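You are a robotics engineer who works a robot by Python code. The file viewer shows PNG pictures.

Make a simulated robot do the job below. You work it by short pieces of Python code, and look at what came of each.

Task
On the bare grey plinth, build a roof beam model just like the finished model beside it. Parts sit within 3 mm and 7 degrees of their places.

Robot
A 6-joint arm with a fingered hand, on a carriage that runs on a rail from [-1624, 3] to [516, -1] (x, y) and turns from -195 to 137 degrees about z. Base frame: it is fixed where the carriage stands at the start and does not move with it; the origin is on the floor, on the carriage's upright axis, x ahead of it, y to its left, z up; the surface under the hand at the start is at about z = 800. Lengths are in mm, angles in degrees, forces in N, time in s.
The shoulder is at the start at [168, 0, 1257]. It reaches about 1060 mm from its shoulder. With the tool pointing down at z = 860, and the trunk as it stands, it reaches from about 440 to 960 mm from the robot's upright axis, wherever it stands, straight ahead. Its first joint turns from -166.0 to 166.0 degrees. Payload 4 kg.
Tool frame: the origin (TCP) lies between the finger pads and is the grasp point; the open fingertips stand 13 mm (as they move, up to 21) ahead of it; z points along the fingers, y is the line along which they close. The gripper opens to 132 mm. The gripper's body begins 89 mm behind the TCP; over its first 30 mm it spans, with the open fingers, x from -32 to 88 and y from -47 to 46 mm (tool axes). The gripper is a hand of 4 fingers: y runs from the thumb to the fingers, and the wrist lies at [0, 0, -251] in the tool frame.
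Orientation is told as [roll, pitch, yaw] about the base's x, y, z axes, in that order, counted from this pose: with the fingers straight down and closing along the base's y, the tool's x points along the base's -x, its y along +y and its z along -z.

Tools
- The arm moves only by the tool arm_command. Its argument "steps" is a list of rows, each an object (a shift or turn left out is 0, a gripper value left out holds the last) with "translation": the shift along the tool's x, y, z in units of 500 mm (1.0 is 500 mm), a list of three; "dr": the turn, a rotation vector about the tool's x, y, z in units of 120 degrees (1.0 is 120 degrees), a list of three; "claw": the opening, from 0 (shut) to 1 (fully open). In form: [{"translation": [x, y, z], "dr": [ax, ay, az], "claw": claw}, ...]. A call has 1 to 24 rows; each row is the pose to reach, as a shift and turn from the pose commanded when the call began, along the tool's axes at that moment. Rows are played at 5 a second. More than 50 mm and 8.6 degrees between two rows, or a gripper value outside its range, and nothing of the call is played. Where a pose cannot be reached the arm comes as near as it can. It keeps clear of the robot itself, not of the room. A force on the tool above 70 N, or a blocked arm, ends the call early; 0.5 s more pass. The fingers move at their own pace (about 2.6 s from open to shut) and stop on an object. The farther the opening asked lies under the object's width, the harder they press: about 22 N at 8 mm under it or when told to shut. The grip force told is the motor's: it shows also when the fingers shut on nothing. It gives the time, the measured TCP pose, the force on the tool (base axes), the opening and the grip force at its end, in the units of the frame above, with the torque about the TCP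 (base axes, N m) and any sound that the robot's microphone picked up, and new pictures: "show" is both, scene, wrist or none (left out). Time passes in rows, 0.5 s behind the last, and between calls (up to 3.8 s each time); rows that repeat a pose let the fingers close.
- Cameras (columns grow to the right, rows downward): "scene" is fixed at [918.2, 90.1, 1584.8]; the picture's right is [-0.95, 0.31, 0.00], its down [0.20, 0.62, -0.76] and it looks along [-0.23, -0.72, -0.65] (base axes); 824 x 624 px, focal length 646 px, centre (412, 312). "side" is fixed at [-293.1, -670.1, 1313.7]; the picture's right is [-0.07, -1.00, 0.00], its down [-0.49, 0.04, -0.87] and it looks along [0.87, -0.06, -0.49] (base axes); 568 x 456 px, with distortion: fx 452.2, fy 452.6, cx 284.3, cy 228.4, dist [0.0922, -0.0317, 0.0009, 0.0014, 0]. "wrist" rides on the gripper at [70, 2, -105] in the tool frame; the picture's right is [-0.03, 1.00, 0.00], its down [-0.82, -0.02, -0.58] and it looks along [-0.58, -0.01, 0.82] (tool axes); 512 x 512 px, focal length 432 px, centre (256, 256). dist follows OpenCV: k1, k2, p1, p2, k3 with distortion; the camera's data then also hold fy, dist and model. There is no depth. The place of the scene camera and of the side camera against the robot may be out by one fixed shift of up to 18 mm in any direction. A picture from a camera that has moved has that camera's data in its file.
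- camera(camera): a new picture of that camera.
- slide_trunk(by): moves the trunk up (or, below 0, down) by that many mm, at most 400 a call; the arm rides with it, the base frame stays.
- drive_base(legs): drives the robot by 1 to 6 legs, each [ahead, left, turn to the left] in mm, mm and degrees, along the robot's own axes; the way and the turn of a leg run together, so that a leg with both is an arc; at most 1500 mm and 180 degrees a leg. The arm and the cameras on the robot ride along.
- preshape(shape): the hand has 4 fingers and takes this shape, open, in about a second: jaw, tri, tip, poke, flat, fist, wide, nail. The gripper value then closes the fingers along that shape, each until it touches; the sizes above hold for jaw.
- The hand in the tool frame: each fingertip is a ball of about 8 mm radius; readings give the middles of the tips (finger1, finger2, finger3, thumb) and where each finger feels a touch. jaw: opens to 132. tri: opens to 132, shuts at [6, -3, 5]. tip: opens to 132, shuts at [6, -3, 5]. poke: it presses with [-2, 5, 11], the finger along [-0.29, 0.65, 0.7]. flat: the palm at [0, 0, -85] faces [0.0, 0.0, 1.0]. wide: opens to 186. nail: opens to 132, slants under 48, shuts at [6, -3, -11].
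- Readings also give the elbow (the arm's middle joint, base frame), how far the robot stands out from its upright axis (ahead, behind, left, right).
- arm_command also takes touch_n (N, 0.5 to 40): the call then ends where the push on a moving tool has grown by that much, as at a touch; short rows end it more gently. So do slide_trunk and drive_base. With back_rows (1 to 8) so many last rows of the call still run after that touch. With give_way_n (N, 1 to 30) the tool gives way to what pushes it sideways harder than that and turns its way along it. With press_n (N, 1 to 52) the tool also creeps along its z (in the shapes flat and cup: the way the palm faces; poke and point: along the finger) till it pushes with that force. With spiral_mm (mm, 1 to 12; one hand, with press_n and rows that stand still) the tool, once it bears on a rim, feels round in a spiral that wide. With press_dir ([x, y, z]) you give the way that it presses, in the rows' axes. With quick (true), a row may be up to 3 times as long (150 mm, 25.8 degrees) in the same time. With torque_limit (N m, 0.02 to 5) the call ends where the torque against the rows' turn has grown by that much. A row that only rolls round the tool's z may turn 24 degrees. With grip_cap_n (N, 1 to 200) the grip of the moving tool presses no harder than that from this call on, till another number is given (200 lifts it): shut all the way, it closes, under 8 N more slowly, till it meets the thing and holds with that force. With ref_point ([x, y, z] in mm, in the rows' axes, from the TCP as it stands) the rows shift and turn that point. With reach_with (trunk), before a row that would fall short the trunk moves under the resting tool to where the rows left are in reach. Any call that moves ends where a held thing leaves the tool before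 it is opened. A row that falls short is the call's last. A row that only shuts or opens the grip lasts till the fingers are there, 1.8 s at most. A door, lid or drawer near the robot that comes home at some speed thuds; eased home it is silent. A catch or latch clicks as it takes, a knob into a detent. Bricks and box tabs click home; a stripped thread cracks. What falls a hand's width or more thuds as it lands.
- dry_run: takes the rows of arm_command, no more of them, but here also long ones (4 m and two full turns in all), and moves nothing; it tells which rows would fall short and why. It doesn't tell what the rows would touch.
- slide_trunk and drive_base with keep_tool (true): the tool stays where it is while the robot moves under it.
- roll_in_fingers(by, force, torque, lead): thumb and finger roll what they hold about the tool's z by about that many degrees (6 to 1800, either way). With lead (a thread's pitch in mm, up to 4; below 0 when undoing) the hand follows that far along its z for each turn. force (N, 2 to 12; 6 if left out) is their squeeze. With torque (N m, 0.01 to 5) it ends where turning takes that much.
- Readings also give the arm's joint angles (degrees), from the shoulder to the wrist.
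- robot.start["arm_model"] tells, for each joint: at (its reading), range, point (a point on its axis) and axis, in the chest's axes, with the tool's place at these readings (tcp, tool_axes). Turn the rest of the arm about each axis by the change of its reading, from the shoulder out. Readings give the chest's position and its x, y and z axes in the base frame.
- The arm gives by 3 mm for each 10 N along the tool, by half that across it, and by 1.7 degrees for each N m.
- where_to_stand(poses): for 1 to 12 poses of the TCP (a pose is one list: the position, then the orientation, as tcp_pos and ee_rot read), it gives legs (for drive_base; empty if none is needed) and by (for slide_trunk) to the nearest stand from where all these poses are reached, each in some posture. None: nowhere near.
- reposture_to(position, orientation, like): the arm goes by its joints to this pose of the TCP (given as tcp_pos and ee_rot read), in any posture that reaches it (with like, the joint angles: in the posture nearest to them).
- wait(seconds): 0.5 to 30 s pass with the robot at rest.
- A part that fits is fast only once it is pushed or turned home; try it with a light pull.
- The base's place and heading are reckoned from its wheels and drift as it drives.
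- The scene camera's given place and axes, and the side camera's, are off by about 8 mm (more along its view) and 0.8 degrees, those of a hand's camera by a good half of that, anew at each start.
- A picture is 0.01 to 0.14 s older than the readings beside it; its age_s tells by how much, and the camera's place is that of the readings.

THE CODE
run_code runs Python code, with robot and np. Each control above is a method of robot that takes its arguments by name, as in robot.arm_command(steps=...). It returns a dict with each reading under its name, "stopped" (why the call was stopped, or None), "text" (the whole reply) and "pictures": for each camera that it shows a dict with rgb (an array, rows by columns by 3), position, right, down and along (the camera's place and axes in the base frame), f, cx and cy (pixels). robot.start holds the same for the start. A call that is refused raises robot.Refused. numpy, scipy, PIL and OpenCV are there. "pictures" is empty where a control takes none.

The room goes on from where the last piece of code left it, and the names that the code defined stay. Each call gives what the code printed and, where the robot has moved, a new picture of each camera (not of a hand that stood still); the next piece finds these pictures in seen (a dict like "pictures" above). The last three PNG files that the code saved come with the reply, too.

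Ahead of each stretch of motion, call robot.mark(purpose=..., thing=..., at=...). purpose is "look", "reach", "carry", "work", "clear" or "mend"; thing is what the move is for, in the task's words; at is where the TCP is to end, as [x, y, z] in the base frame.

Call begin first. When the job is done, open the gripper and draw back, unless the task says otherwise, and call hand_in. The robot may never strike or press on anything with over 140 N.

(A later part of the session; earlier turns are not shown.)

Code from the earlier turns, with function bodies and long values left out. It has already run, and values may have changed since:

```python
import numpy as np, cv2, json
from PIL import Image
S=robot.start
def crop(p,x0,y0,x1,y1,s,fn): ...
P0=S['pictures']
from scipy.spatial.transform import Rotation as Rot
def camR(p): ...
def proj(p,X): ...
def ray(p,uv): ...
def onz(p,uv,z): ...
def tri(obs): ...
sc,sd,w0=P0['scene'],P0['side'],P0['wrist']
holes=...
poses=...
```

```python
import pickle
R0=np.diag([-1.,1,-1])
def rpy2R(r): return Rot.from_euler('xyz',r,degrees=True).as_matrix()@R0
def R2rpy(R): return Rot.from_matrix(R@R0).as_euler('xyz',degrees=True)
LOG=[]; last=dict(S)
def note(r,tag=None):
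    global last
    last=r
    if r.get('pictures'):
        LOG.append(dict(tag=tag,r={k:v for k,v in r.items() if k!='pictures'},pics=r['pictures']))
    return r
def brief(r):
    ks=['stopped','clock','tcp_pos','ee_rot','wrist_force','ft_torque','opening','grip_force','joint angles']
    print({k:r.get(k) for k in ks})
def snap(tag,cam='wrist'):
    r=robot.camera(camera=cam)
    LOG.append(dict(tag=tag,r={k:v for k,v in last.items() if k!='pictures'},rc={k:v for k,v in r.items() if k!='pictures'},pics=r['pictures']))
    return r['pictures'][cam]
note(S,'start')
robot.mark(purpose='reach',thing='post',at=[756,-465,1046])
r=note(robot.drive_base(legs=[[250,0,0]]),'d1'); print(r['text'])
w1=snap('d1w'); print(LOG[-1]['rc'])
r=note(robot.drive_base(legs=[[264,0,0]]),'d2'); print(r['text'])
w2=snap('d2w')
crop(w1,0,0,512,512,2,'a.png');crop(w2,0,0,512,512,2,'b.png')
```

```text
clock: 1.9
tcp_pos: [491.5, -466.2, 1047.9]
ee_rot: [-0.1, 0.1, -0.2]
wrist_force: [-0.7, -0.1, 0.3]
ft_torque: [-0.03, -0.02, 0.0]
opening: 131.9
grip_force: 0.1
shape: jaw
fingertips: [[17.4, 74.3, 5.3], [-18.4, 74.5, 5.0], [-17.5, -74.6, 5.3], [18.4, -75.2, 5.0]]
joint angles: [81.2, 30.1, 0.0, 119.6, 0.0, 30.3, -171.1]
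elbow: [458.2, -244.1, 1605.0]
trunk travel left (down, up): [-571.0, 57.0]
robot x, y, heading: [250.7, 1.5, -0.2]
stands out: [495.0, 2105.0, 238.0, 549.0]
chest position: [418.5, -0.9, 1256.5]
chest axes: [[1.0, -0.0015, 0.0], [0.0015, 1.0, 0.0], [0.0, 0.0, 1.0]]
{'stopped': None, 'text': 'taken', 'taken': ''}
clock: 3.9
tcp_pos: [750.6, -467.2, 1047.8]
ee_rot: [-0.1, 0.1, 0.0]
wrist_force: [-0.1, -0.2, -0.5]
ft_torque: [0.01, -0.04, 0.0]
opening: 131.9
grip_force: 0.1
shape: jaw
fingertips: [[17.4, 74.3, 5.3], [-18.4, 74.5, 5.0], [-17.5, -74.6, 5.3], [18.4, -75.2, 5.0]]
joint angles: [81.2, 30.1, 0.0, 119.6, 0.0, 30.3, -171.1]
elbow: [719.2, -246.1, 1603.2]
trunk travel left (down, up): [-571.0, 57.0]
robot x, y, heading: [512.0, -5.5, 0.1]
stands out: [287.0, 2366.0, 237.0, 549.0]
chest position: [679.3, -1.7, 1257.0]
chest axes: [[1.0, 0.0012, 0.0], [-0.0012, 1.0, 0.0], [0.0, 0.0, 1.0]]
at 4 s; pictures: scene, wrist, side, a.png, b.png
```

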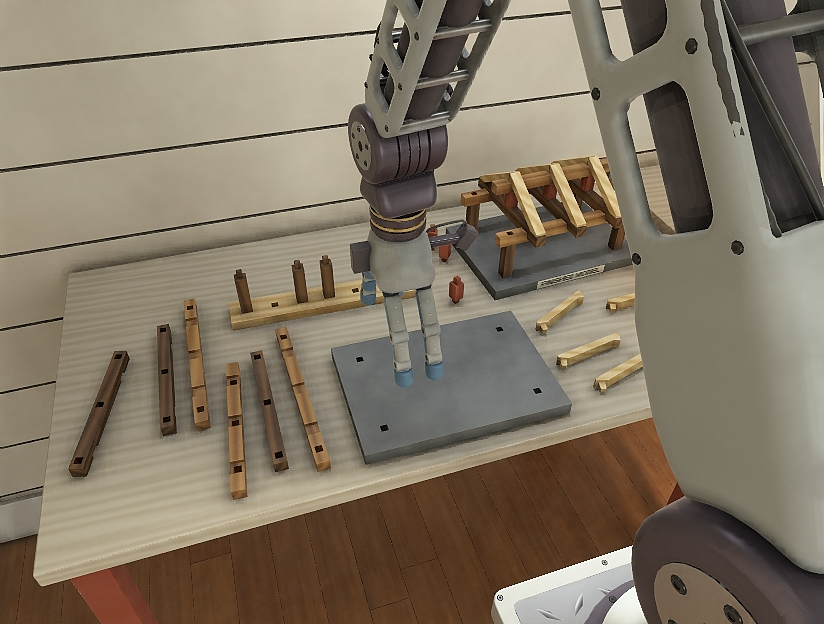

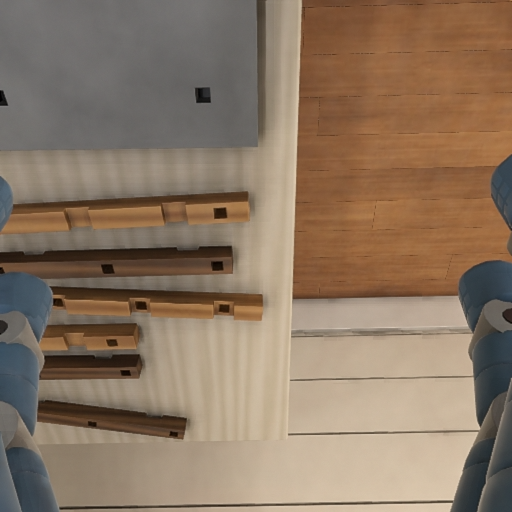

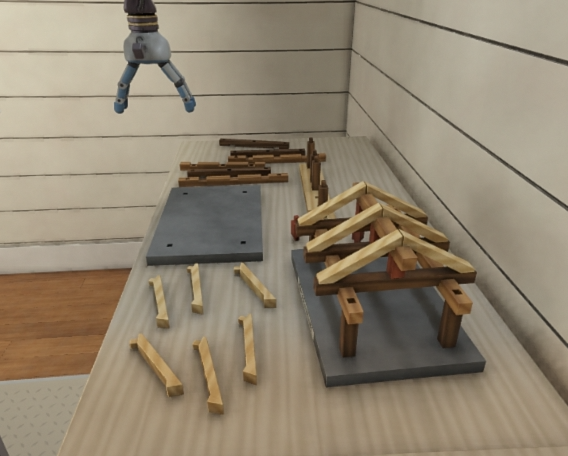

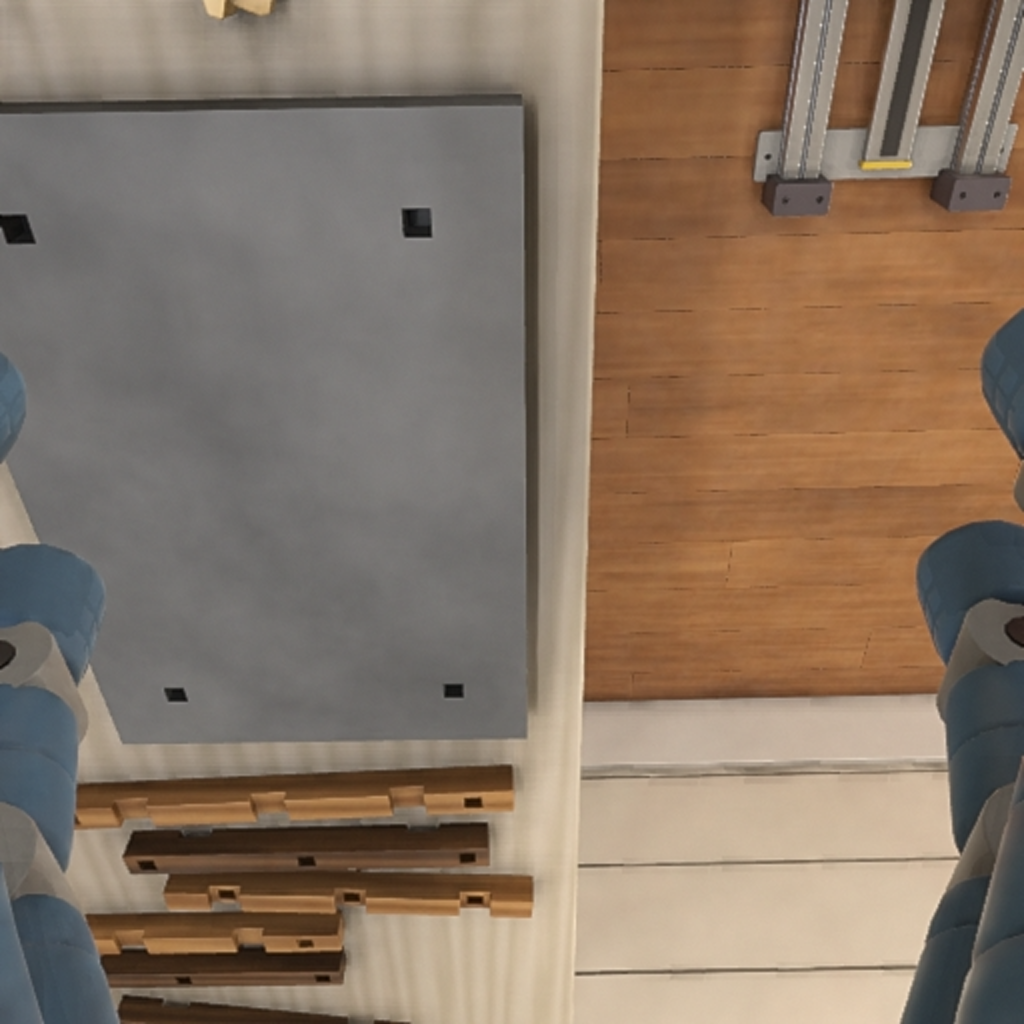

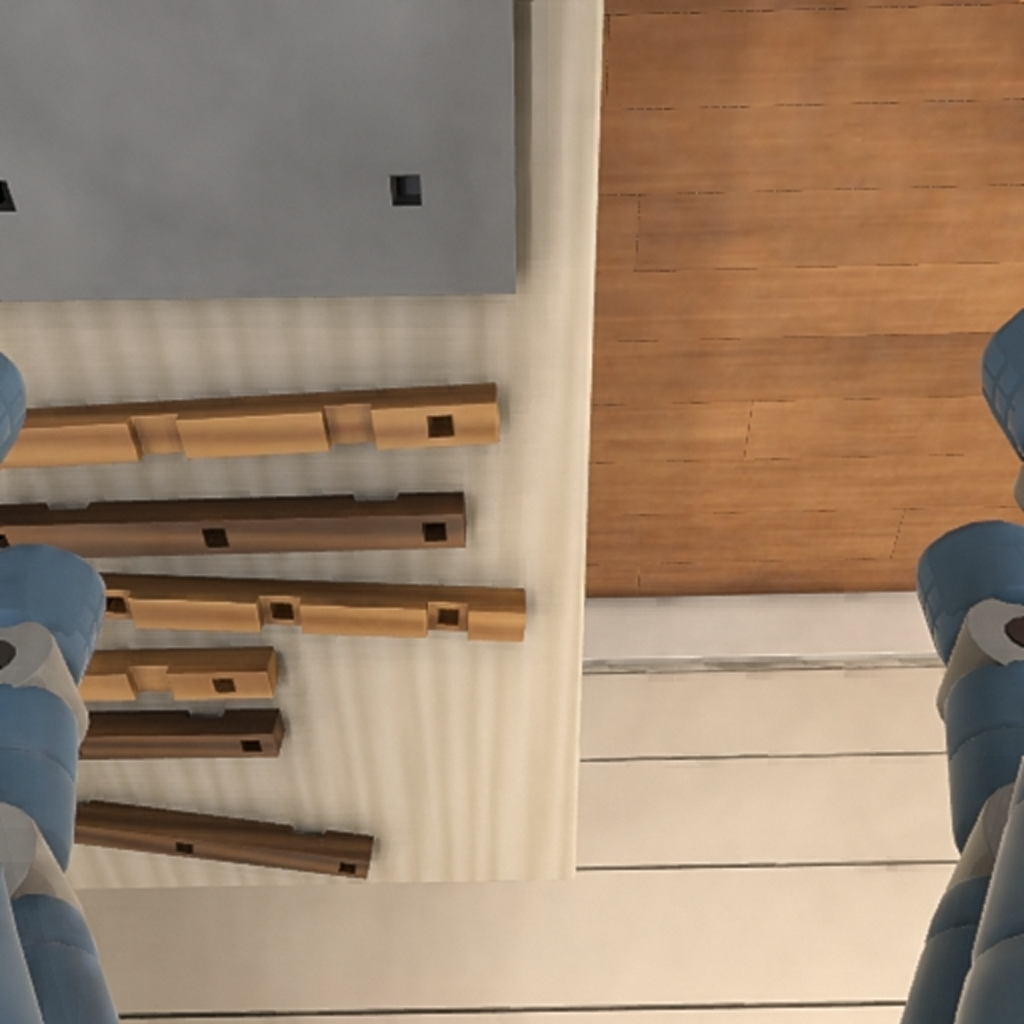

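```python
for nm,p,r in (('w0',w0,S),('w1',w1,LOG[1]['r']),('w2',w2,LOG[3]['r']),('seen',seen['wrist'],LOG[3]['r'])):
    R=rpy2R(r['ee_rot']); print(nm,p['position'],r['tcp_pos'],R.T@(p['position']-r['tcp_pos']),np.round(camR(p)@R,4).ravel().tolist())
def blob(p,uv,rad=12,frac=0.5):
    g=p['rgb'].astype(float).mean(2); x,y=int(round(uv[0])),int(round(uv[1]))
    x0,y0=max(x-rad,0),max(y-rad,0)
    c=g[y0:y+rad+1,x0:x+rad+1]; s=8
    c=cv2.resize(c,None,fx=s,fy=s,interpolation=cv2.INTER_CUBIC)
    bg=np.median(np.r_[c[0],c[-1],c[:,0],c[:,-1]]); lo=np.percentile(c,2)
    m=(c<lo+(bg-lo)*frac).astype(np.uint8)
    n,lab,st,cen=cv2.connectedComponentsWithStats(m)
    k=1+np.argmax(st[1:,4]); pts=cv2.convexHull(np.argwhere(lab==k)[:,::-1].astype(np.int32)); M=cv2.moments(pts)
    return np.array([x0+(M['m10']/M['m00']+.5)/s-.5,y0+(M['m01']/M['m00']+.5)/s-.5]),np.sqrt(M['m00'])/s
H={'a':[(w0,(228.5,345.3)),(w1,(208,111))],'b':[(w0,(90,347.3)),(w1,(8,114))],'c':[(w0,(237.5,469)),(w1,(226.5,345)),(w2,(203,95))],'d':[(w0,(131,470)),(w1,(88,347))]}
for k,o in H.items():
    o2=[(p,blob(p,uv,frac=.6)[0]) for p,uv in o]; print(k,[x[1] for x in o2],tri(o2),[onz(p,uv,820) for p,uv in o2])
```

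```text
w0 [ 170.5 -463.6 1151.8] [240.8, -465.3, 1046.2] [  70.49    1.39 -105.48] [-0.0236, 0.9997, -0.0016, -0.8154, -0.0202, -0.5785, -0.5784, -0.0124, 0.8157]
w1 [ 419.8 -463.9 1151.6] [491.5, -466.2, 1047.9] [  71.89    1.87 -103.58] [-0.0249, 0.9997, -0.0019, -0.8152, -0.0214, -0.5788, -0.5787, -0.0128, 0.8155]
w2 [ 683.4 -466.1 1153.2] [750.6, -467.2, 1047.8] [  67.38    0.92 -105.28] [-0.0237, 0.9997, -0.0017, -0.8149, -0.0203, -0.5793, -0.5792, -0.0124, 0.8151]
seen [ 683.4 -466.1 1153.2] [750.6, -467.2, 1047.8] [  67.38    0.92 -105.28] [-0.0237, 0.9997, -0.0017, -0.8149, -0.0203, -0.5793, -0.5792, -0.0124, 0.8151]
a [array([228.32, 345.  ]), array([207.94, 111.  ])] (array([ 516.04, -502.25,  827.56]), [array([-0.,  0.]), array([ 0.1, -0. ])]) [array([ 524.08, -503.11,  820.  ]), array([ 518.28, -503.19,  820.  ])]
b [array([ 89.69, 346.92]), array([  7.85, 114.2 ])] (array([ 513.83, -651.15,  828.8 ]), [array([ 0.2, -0.1]), array([-0.3,  0. ])]) [array([ 523.28, -656.48,  820.  ]), array([ 516.36, -656.04,  820.  ])]
c [array([237.11, 468.53]), array([226.34, 344.93]), array([202.47,  94.78])] (array([ 769.01, -506.39,  825.08]), [array([-0.5, -0.4]), array([-0.4,  0.8]), array([ 1.6, -0.5])]) [array([ 779.43, -506.35,  820.  ]), array([ 773.15, -506.54,  820.  ]), array([ 770.67, -508.24,  820.  ])]
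d [array([130.82, 469.75]), array([ 87.49, 346.94])] (array([ 762.54, -654.91,  828.89]), [array([ 0., -0.]), array([-0.1,  0. ])]) [array([ 778.9 , -660.25,  820.  ]), array([ 771.95, -660.09,  820.  ])]
at 4 s; pictures: none, as the robot has not moved
```

```python
robot.mark(purpose='reach',thing='post',at=[751,-467,1047])
r=note(robot.drive_base(legs=[[0,0,-60]],keep_tool=True),'d3'); print(r['text'])
r=note(robot.slide_trunk(by=-140,keep_tool=True),'t1'); print(r['text'])
```

```text
clock: 12.8
tcp_pos: [752.9, -466.4, 1047.3]
ee_rot: [0.2, 0.0, 0.2]
wrist_force: [0.8, 0.0, 0.8]
ft_torque: [0.03, -0.02, -0.04]
opening: 131.9
grip_force: 0.1
shape: jaw
fingertips: [[17.4, 74.3, 5.3], [-18.4, 74.5, 5.0], [-17.5, -74.6, 5.3], [18.4, -75.2, 5.0]]
joint angles: [4.1, 21.1, 0.0, 138.8, 0.5, 20.2, -154.5]
elbow: [680.3, -317.9, 1639.9]
trunk travel left (down, up): [-571.0, 57.0]
robot x, y, heading: [513.6, 1.0, -60.0]
stands out: [609.0, 1307.0, 268.0, 2108.0]
chest position: [596.1, -146.2, 1257.3]
chest axes: [[0.5035, -0.864, 0.0], [0.864, 0.5035, 0.0], [0.0, 0.0, 1.0]]
clock: 15.5
tcp_pos: [752.7, -465.9, 1047.8]
ee_rot: [0.2, 0.0, 0.2]
wrist_force: [-0.3, -0.5, 0.6]
ft_torque: [-0.04, 0.02, 0.02]
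opening: 131.9
grip_force: 0.1
shape: jaw
fingertips: [[17.4, 74.3, 5.3], [-18.4, 74.5, 5.0], [-17.5, -74.6, 5.3], [18.4, -75.2, 5.0]]
joint angles: [5.8, -10.3, 0.0, 146.0, 0.2, 44.4, -155.9]
elbow: [632.1, -201.7, 1538.7]
trunk travel left (down, up): [-431.0, 197.0]
robot x, y, heading: [513.6, 1.0, -60.0]
stands out: [608.0, 1307.0, 268.0, 2108.0]
chest position: [647.3, -234.2, 1115.4]
chest axes: [[0.5035, -0.864, 0.0001], [0.864, 0.5035, 0.0], [0.0, 0.0001, 1.0]]
at 16 s; pictures: scene, wrist, side
```

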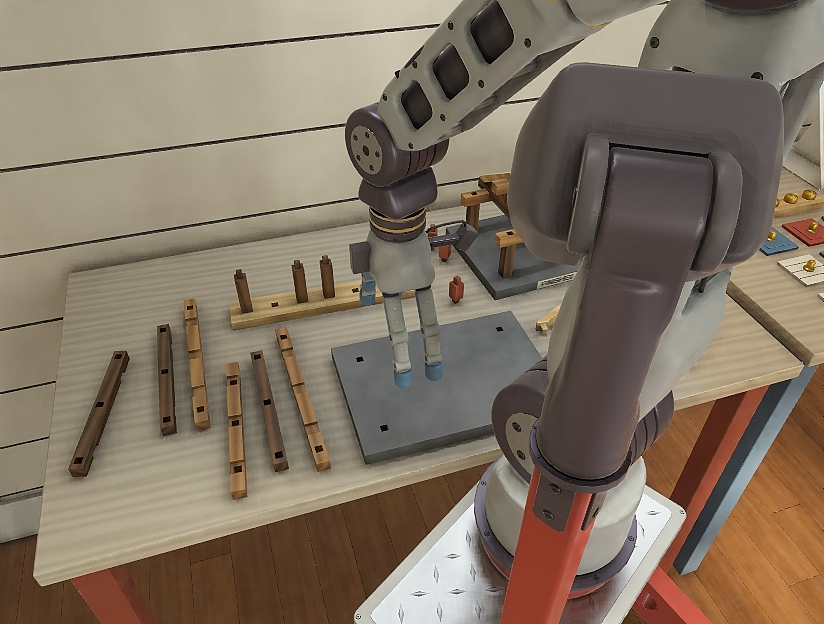

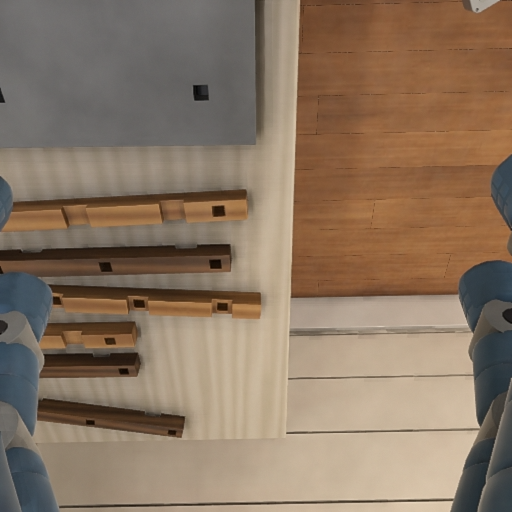

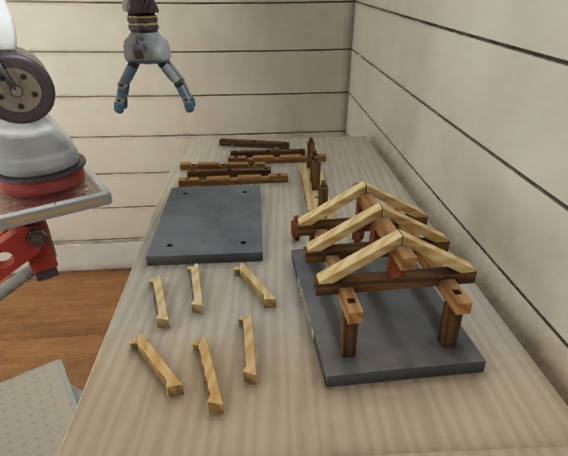

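```python
w3=seen['wrist']; LOG.append(dict(tag='t1w',r=last,pics=dict(seen)))
print(tri([(seen['scene'],(686,511)),(seen['side'],(112,196))]))
robot.mark(purpose='reach',thing='post',at=[627,-843,880])
r=note(robot.preshape(shape='tip'),'pre'); print(r['text'])
```

```text
(array([ 506.52, -305.21,  909.76]), [array([-61.5, -55.4]), array([-50.3,  16.6])])
clock: 16.4
tcp_pos: [752.9, -466.2, 1047.3]
ee_rot: [0.2, 0.0, 0.2]
wrist_force: [-0.1, 0.0, -0.3]
ft_torque: [-0.01, 0.0, 0.0]
opening: 131.9
grip_force: 0.0
shape: tip
fingertips: [[17.4, 74.3, 5.3], [-18.4, 74.5, 5.0], [-17.5, -74.6, 5.3], [18.4, -75.2, 5.0]]
joint angles: [5.8, -10.2, 0.0, 146.0, 0.2, 44.3, -155.9]
elbow: [633.2, -202.9, 1538.4]
trunk travel left (down, up): [-431.0, 197.0]
robot x, y, heading: [513.6, 1.0, -60.0]
stands out: [609.0, 1307.0, 268.0, 2108.0]
chest position: [647.3, -234.4, 1115.4]
chest axes: [[0.5035, -0.864, 0.0], [0.864, 0.5035, 0.0], [0.0, 0.0, 1.0]]
at 16 s; pictures: scene, wrist, side
```

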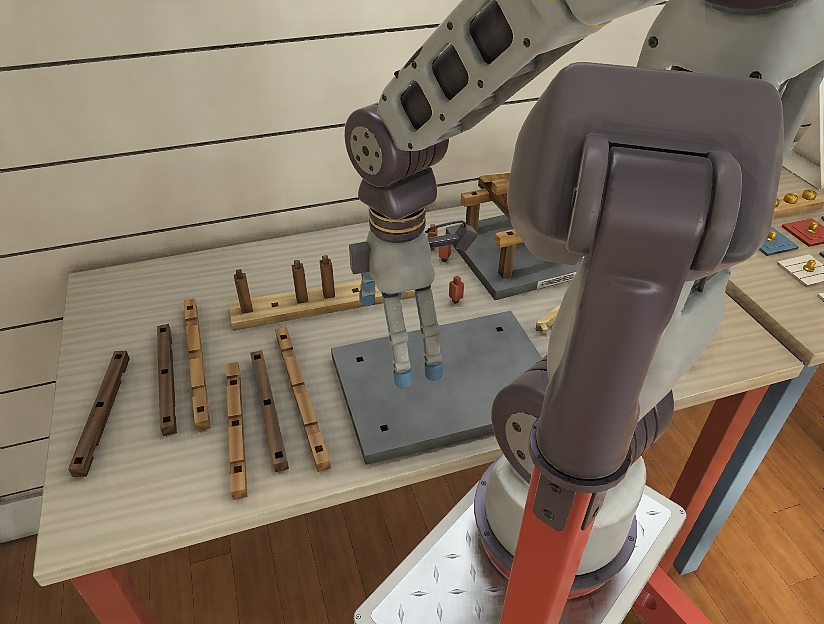

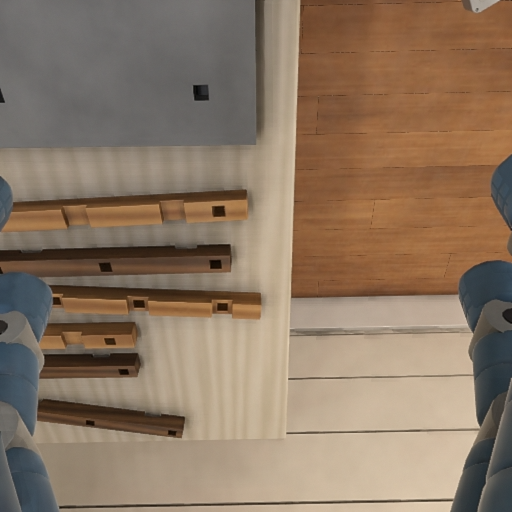

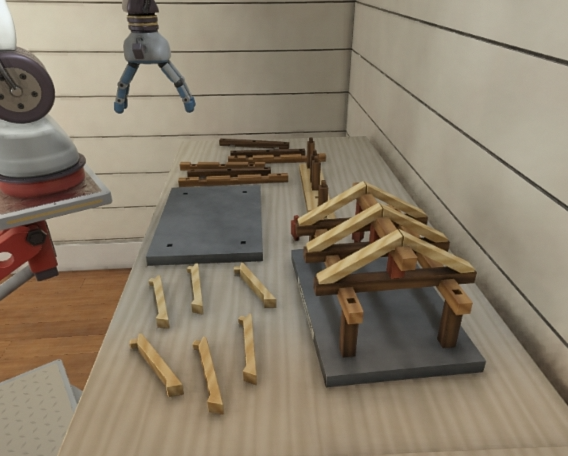

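```python
from scipy.spatial.transform import Slerp
AM=S['arm_model']
def fk(r):
    q=np.array(r['joint angles'])-np.array(AM['at']); R=np.eye(3); t=np.zeros(3)
    for a,pt,dq in zip(AM['axis'],AM['point'],q):
        a=np.array(a,float)
        if np.linalg.norm(a)<.5: continue
        Ri=Rot.from_rotvec(a/np.linalg.norm(a)*np.radians(dq)).as_matrix(); ti=np.array(pt)-Ri@np.array(pt)
        t=R@ti+t; R=R@Ri
    C=np.array(r['chest axes']); 
    return C@(R@np.array(AM['tcp'])+t)+np.array(r['chest position']), C@R@np.array(AM['tool_axes']).T
print(fk(last)[0],R2rpy(fk(last)[1]))
CMD=dict(p=np.array([752.8,-466.2,1047.4]),R=rpy2R([0.15,0,0.15]),c=1.0)
def ang(Ra,Rb): return np.degrees(Rot.from_matrix(Ra.T@Rb).magnitude())
def asR(o): 
    o=np.array(o,float); return rpy2R(o) if o.shape==(3,) else o
def plan(wps,v=45,a=8.2,blend=30,ease=True,start=None):
    st=start or CMD
    W=[(np.array(st['p'],float),st['R'],st['c'])]
    for w in wps:
        W.append((np.array(w[0],float),asR(w[1]) if len(w)>1 and w[1] is not None else W[-1][1], w[2] if len(w)>2 and w[2] is not None else W[-1][2]))
    D=[]; 
    for (p0,Ra,c0),(p1,Rb,c1) in zip(W[:-1],W[1:]):
        n=max(2,int(max(np.linalg.norm(p1-p0),ang(Ra,Rb)*v/a)/0.5)); rv=Rot.from_matrix(Ra.T@Rb).as_rotvec()
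        for t in np.arange(n)/n: D.append((p0+(p1-p0)*t,Ra@Rot.from_rotvec(rv*t).as_matrix(),c0+(c1-c0)*t))
    D.append(W[-1])
    P=np.array([d[0] for d in D]); n=len(P)
    if len(W)>2 and blend>0:
        k=int(blend/0.5/2); cs=np.vstack([np.zeros(3),np.cumsum(P,0)]); Q=P.copy()
        for i in range(n):
            h=min(k,i,n-1-i); Q[i]=(cs[i+h+1]-cs[i-h])/(2*h+1)
        P=Q
    ds=[max(np.linalg.norm(P[i+1]-P[i])/v,ang(D[i][1],D[i+1][1])/a,1e-6) for i in range(n-1)]
    s=np.r_[0,np.cumsum(ds)]; L=s[-1]
    N=max(1,int(np.ceil(L+(1.2 if ease and L>0.6 else 0))))
    while True:
        w=np.ones(N)
        if ease and N>=3: w[0]=.55; w[-1]=.35
        if ease and N>=5: w[-2]=.8
        if L/w.sum()*w.max()<=1.0: break
        N+=1
    ss=np.cumsum(w)/w.sum()*L
    idx=[min(n-1,int(np.searchsorted(s,x-1e-9))) for x in ss]; idx[-1]=n-1
    return [(P[i],D[i][1],D[i][2]) for i in idx]
def torows(poses,st=None):
    st=st or CMD
    return [dict(translation=(st['R'].T@(p-st['p'])/500).tolist(),dr=(np.degrees(Rot.from_matrix(st['R'].T@R).as_rotvec())/120).tolist(),claw=float(np.clip(c,0,1))) for p,R,c in poses]
def play(poses,tag=None,show='wrist',quiet=False,**kw):
    nch=int(np.ceil(len(poses)/24)); per=int(np.ceil(len(poses)/nch))
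    for i in range(0,len(poses),per):
        ch=poses[i:i+per]
        r=robot.arm_command(steps=torows(ch),show=show,**kw)
        CMD.update(p=np.array(ch[-1][0]),R=ch[-1][1],c=ch[-1][2])
        note(r,tag)
        if r.get('pictures'): LOG[-1]['cmd']=dict(CMD)
        if r['stopped']: print('STOPPED',r['text']); break
    if not quiet: stat(r)
    return r
def stat(r):
    print('t',r['clock'],'cmd',CMD['p'].round(1),R2rpy(CMD['R']).round(1),'| meas-cmd',(np.array(r['tcp_pos'])-CMD['p']).round(1),np.degrees(Rot.from_matrix(rpy2R(r['ee_rot'])@CMD['R'].T).as_rotvec()).round(2),'F',r['wrist_force'],'T',r['ft_torque'],'open',r['opening'],'grip',r['grip_force'],'q',r['joint angles'])
    ex={k:v for k,v in r.items() if k not in S and k not in('pictures',)}
    if ex: print('   ',ex)
def go(wps,tag=None,v=45,a=8.2,blend=30,hold=0,**kw):
    ps=plan(wps,v,a,blend); ps=ps+[ps[-1]]*hold
    return play(ps,tag,**kw)
def dry(wps,**kw):
    ps=plan(wps,**kw); st=max(1,int(np.ceil(len(ps)/24))); ps=ps[::-1][::st][::-1]
    print(robot.dry_run(steps=torows(ps))['text'])
dry([([700,-600,1020],[0,0,-90],.6),([635,-843,960],[0,0,-179.9],.35)])
robot.mark(purpose='reach',thing='post',at=[635,-843,960])
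r=go([([700,-600,1020],[0,0,-90],.6)],'a1'); print(r['text']); print(fk(r)[0])
```

```text
[ 796.66  -28.01 1046.86] [  0.15  -0.09 119.72]
would fall short: row 24 (row 24: joint 6 at its end (1 is at the shoulder); short by 5.0 mm and 188.0 degrees; another posture of the arm reaches the last pose; with reach_with the robot looks for a place from which the rows are in reach)
fingertips at the last pose, as now bent (base frame): [[654.0, -917.0, 955.0], [618.0, -917.0, 955.0], [618.0, -769.0, 955.0], [654.0, -769.0, 955.0]]
t 19.4 cmd [ 700. -600. 1020.] [  0.   0. -90.] | meas-cmd [0.6 0.7 1. ] [-0.1 -0.2 -0.1] F [0.5, -0.1, 1.0] T [0.01, 0.03, -0.01] open 70.3 grip 0.2 q [22.1, 7.2, 0.0, 132.2, 0.1, 40.4, -82.0]
    {"joints allow a turn about the tool's z of": [250.0, -90.0]}
clock: 19.4
tcp_pos: [700.6, -599.3, 1021.0]
ee_rot: [0.2, -0.1, -90.1]
wrist_force: [0.5, -0.1, 1.0]
ft_torque: [0.01, 0.03, -0.01]
opening: 70.3
grip_force: 0.2
shape: tip
fingertips: [[18.1, 40.8, 5.6], [-18.1, 39.2, 4.3], [-16.7, -39.4, 4.8], [17.6, -44.1, 5.6]]
joint angles: [22.1, 7.2, 0.0, 132.2, 0.1, 40.4, -82.0]
elbow: [661.3, -329.0, 1528.2]
joints allow a turn about the tool's z of: [250.0, -90.0]
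trunk travel left (down, up): [-431.0, 197.0]
robot x, y, heading: [513.6, 1.0, -60.0]
stands out: [673.0, 1307.0, 268.0, 2108.0]
chest position: [647.3, -234.3, 1115.4]
chest axes: [[0.5035, -0.864, 0.0], [0.864, 0.5035, 0.0], [0.0, 0.0, 1.0]]
[ 939.12   -8.66 1020.32]
at 19 s; pictures: scene, wrist, side
```

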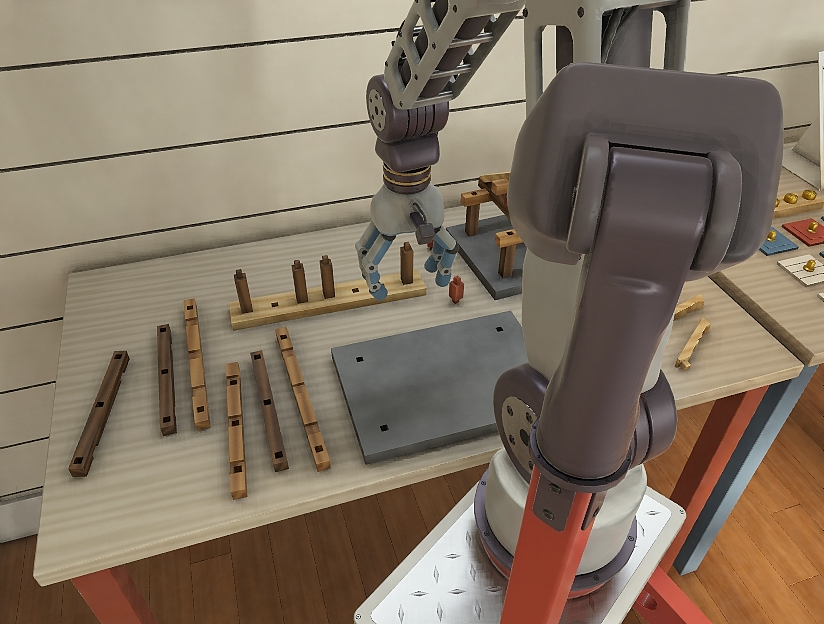

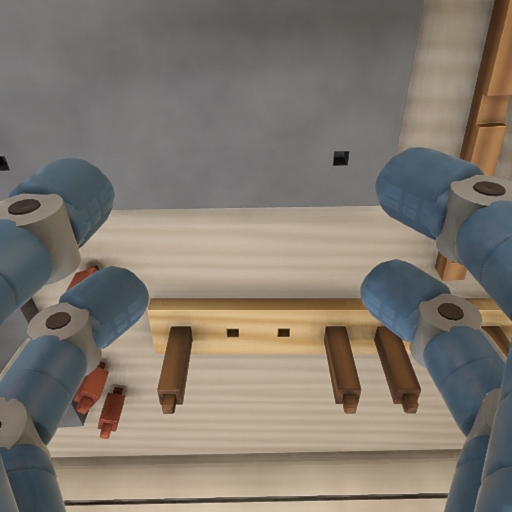

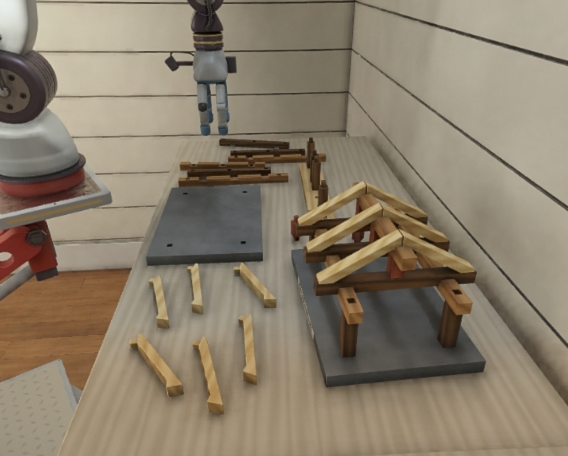

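```python
def fk(r):
    q=np.array(r['joint angles'])-np.array(AM['at']); R=np.eye(3); t=np.zeros(3)
    for a,pt,dq in zip(AM['axis'],AM['point'],q):
        a=np.array(a,float)
        if np.linalg.norm(a)<.5: continue
        Ri=Rot.from_rotvec(a/np.linalg.norm(a)*np.radians(dq)).as_matrix(); ti=np.array(pt)-Ri@np.array(pt)
        t=R@ti+t; R=R@Ri
    C=np.array(r['chest axes']).T
    return C@(R@np.array(AM['tcp'])+t)+np.array(r['chest position']), C@R@np.array(AM['tool_axes']).T
def torows(poses,st=None):
    st=st or CMD; rows=[]; prev=np.zeros(3)
    for p,R,c in poses:
        rv=np.degrees(Rot.from_matrix(st['R'].T@R).as_rotvec()); n=np.linalg.norm(rv)
        if n>90:
            alt=rv*(n-360)/n
            if np.linalg.norm(alt-prev)<np.linalg.norm(rv-prev): rv=alt
        prev=rv
        rows.append(dict(translation=(st['R'].T@(p-st['p'])/500).tolist(),dr=(rv/120).tolist(),claw=float(np.clip(c,0,1))))
    return rows
print(fk(last)[0],R2rpy(fk(last)[1]))
w4=seen['wrist']; print(w4['position'],LOG[-1]['pics']['wrist']['position'])
def zoom(p,x0,y0,x1,y1,s,fn=None,lines=None,pts=None,grid=True,gain=1.0):
    im=p['rgb']
    c=cv2.resize(np.ascontiguousarray(im[y0:y1,x0:x1]),None,fx=s,fy=s,interpolation=cv2.INTER_CUBIC)
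    if gain!=1: c=(255*(c/255.)**(1/gain)).astype(np.uint8)
    T=lambda uv:((np.array(uv)-[x0,y0]+.5)*s-.5)
    if grid:
        st=10 if s>=4 else (20 if s>=3 else 50)
        for x in range((x0//st+1)*st,x1,st):
            X=int(T([x,0])[0]); cv2.line(c,(X,0),(X,8),(255,255,0),1); cv2.putText(c,str(x),(X-12,20),0,.38,(255,255,0),1,cv2.LINE_AA)
        for y in range((y0//st+1)*st,y1,st):
            Y=int(T([0,y])[1]); cv2.line(c,(0,Y),(8,Y),(255,255,0),1); cv2.putText(c,str(y),(10,Y+4),0,.38,(255,255,0),1,cv2.LINE_AA)
    for L in (lines or []):
        a,b=T(L[0]),T(L[1]); col=L[2] if len(L)>2 else (0,255,0)
        if np.abs(np.r_[a,b]).max()<2e4: cv2.line(c,tuple((a*16).astype(int).tolist()),tuple((b*16).astype(int).tolist()),col,1,cv2.LINE_AA,4)
    for q in (pts if pts is not None else []):
        cv2.circle(c,tuple((T(q)*16).astype(int).tolist()),24,(255,0,255),-1,cv2.LINE_AA,4)
    if fn: Image.fromarray(c).save(fn)
    return c
_=zoom(w4,130,280,440,440,4,'a.png',gain=1.3)
_=zoom(sc,220,220,480,340,5,'b.png',gain=1.2)
```

```text
[ 699.76 -599.44 1020.32] [  0.09  -0.19 -89.94]
[ 701.8 -529.3 1125.5] [ 701.8 -529.3 1125.5]
at 19 s; pictures: a.png, b.png
```

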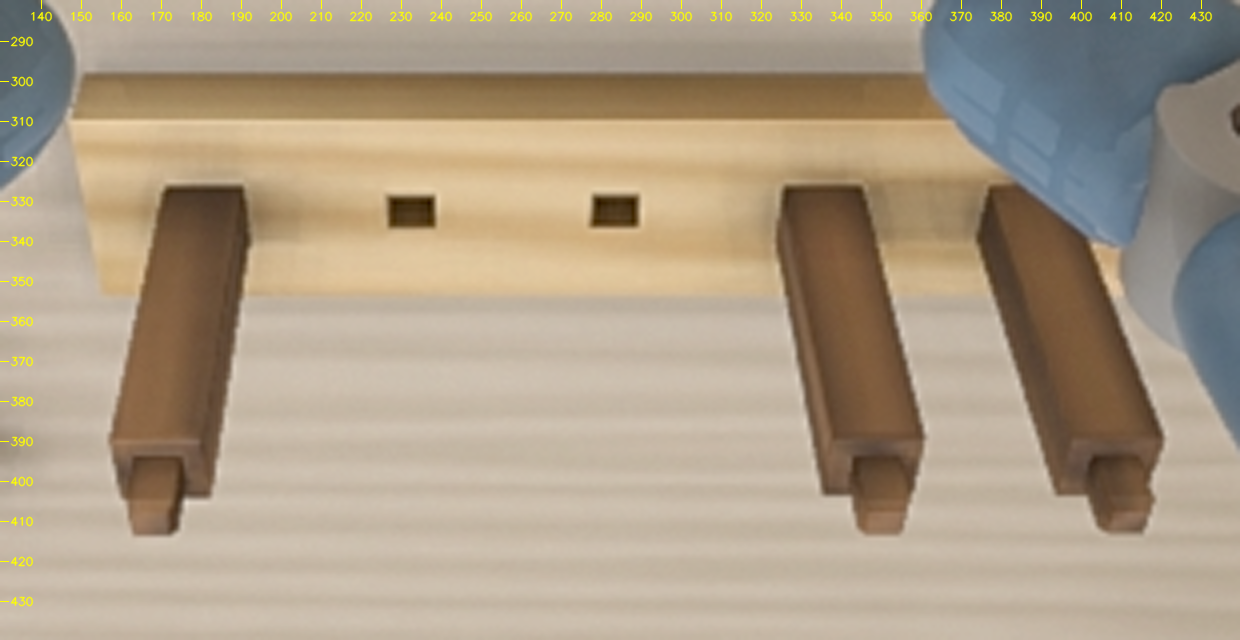

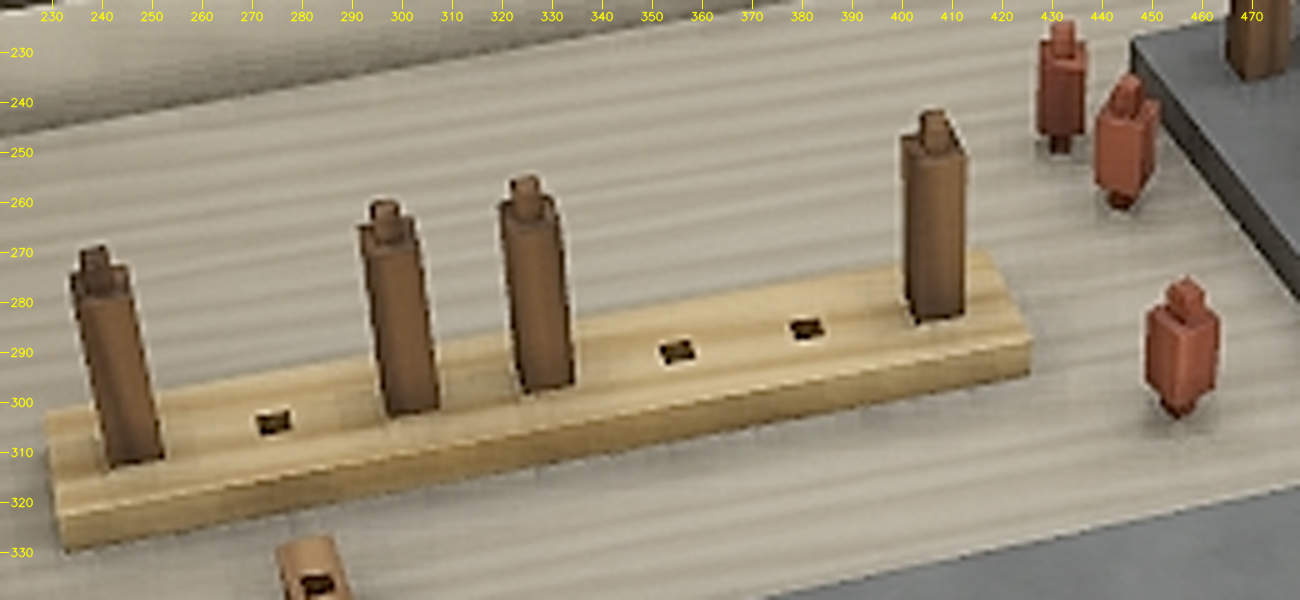

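```python
for z in (815,820,825):
    print(z,[onz(w4,uv,z) for uv in ((232.7,332.5),(283.5,332.5),(170.8,326),(190.3,326))])
for uv in((157.2,389),(179.7,389),(168,410)):
    d=ray(w4,uv); y=onz(w4,(180,326),822)[1]-(0 if uv[1]<400 else 9); print(w4['position']+d*(y-w4['position'][1])/d[1])
b=blob(w4,(341,158),frac=.6); print(b,[onz(w4,b[0],z) for z in (820,825,828)])
print(tri([(w4,b[0]),(w1,(87.49,346.94)),(w0,(130.82,469.75))]))
```

```text
815 [array([ 671.06, -844.64,  815.  ]), array([ 722.35, -845.92,  815.  ]), array([ 609.84, -834.  ,  815.  ]), array([ 629.28, -834.49,  815.  ])]
820 [array([ 671.55, -839.56,  820.  ]), array([ 722.02, -840.82,  820.  ]), array([ 611.32, -829.09,  820.  ]), array([ 630.45, -829.57,  820.  ])]
825 [array([ 672.05, -834.48,  825.  ]), array([ 721.69, -835.72,  825.  ]), array([ 612.8 , -824.19,  825.  ]), array([ 631.61, -824.66,  825.  ])]
[ 612.28 -827.36  895.76]
[ 631.2  -827.36  896.12]
[ 622.39 -836.36  909.83]
(array([340.56, 157.88]), np.float64(14.518845511954455)) [array([ 762.27, -658.35,  820.  ]), array([ 761.28, -656.24,  825.  ]), array([ 760.69, -654.97,  828.  ])]
(array([ 760.37, -654.  ,  830.38]), [array([0.2, 0. ]), array([-0.2, -0.4]), array([0.1, 0.2])])
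at 19 s; pictures: none, as the robot has not moved
```

```python
robot.mark(purpose='reach',thing='post',at=[614,-839,945])
r=go([([614,-839,945],[0,0,-180],.38)],'a2'); print(r['fingertips'],fk(r)[0])
w5=r['pictures']['wrist']; _=zoom(w5,0,0,512,512,2,'a.png')
```

```text
t 22.5 cmd [ 614. -839.  945.] [   0.    0. -180.] | meas-cmd [ 1.  -0.9 -1.1] [ 0.2 -0.2 -0.1] F [0.1, 0.9, 0.2] T [-0.01, 0.01, -0.03] open 50.4 grip 0.0 q [33.4, 39.5, 0.0, 92.5, 0.2, 48.2, -3.2]
    {"joints allow a turn about the tool's z of": [170.0, -170.0]}
[[18.1, 32.8, 5.0], [-18.0, 32.8, 4.8], [-18.6, -32.8, 4.2], [17.4, -32.6, 4.3]] [ 614.45 -839.52  943.97]
at 22 s; pictures: scene, wrist, side, a.png
```

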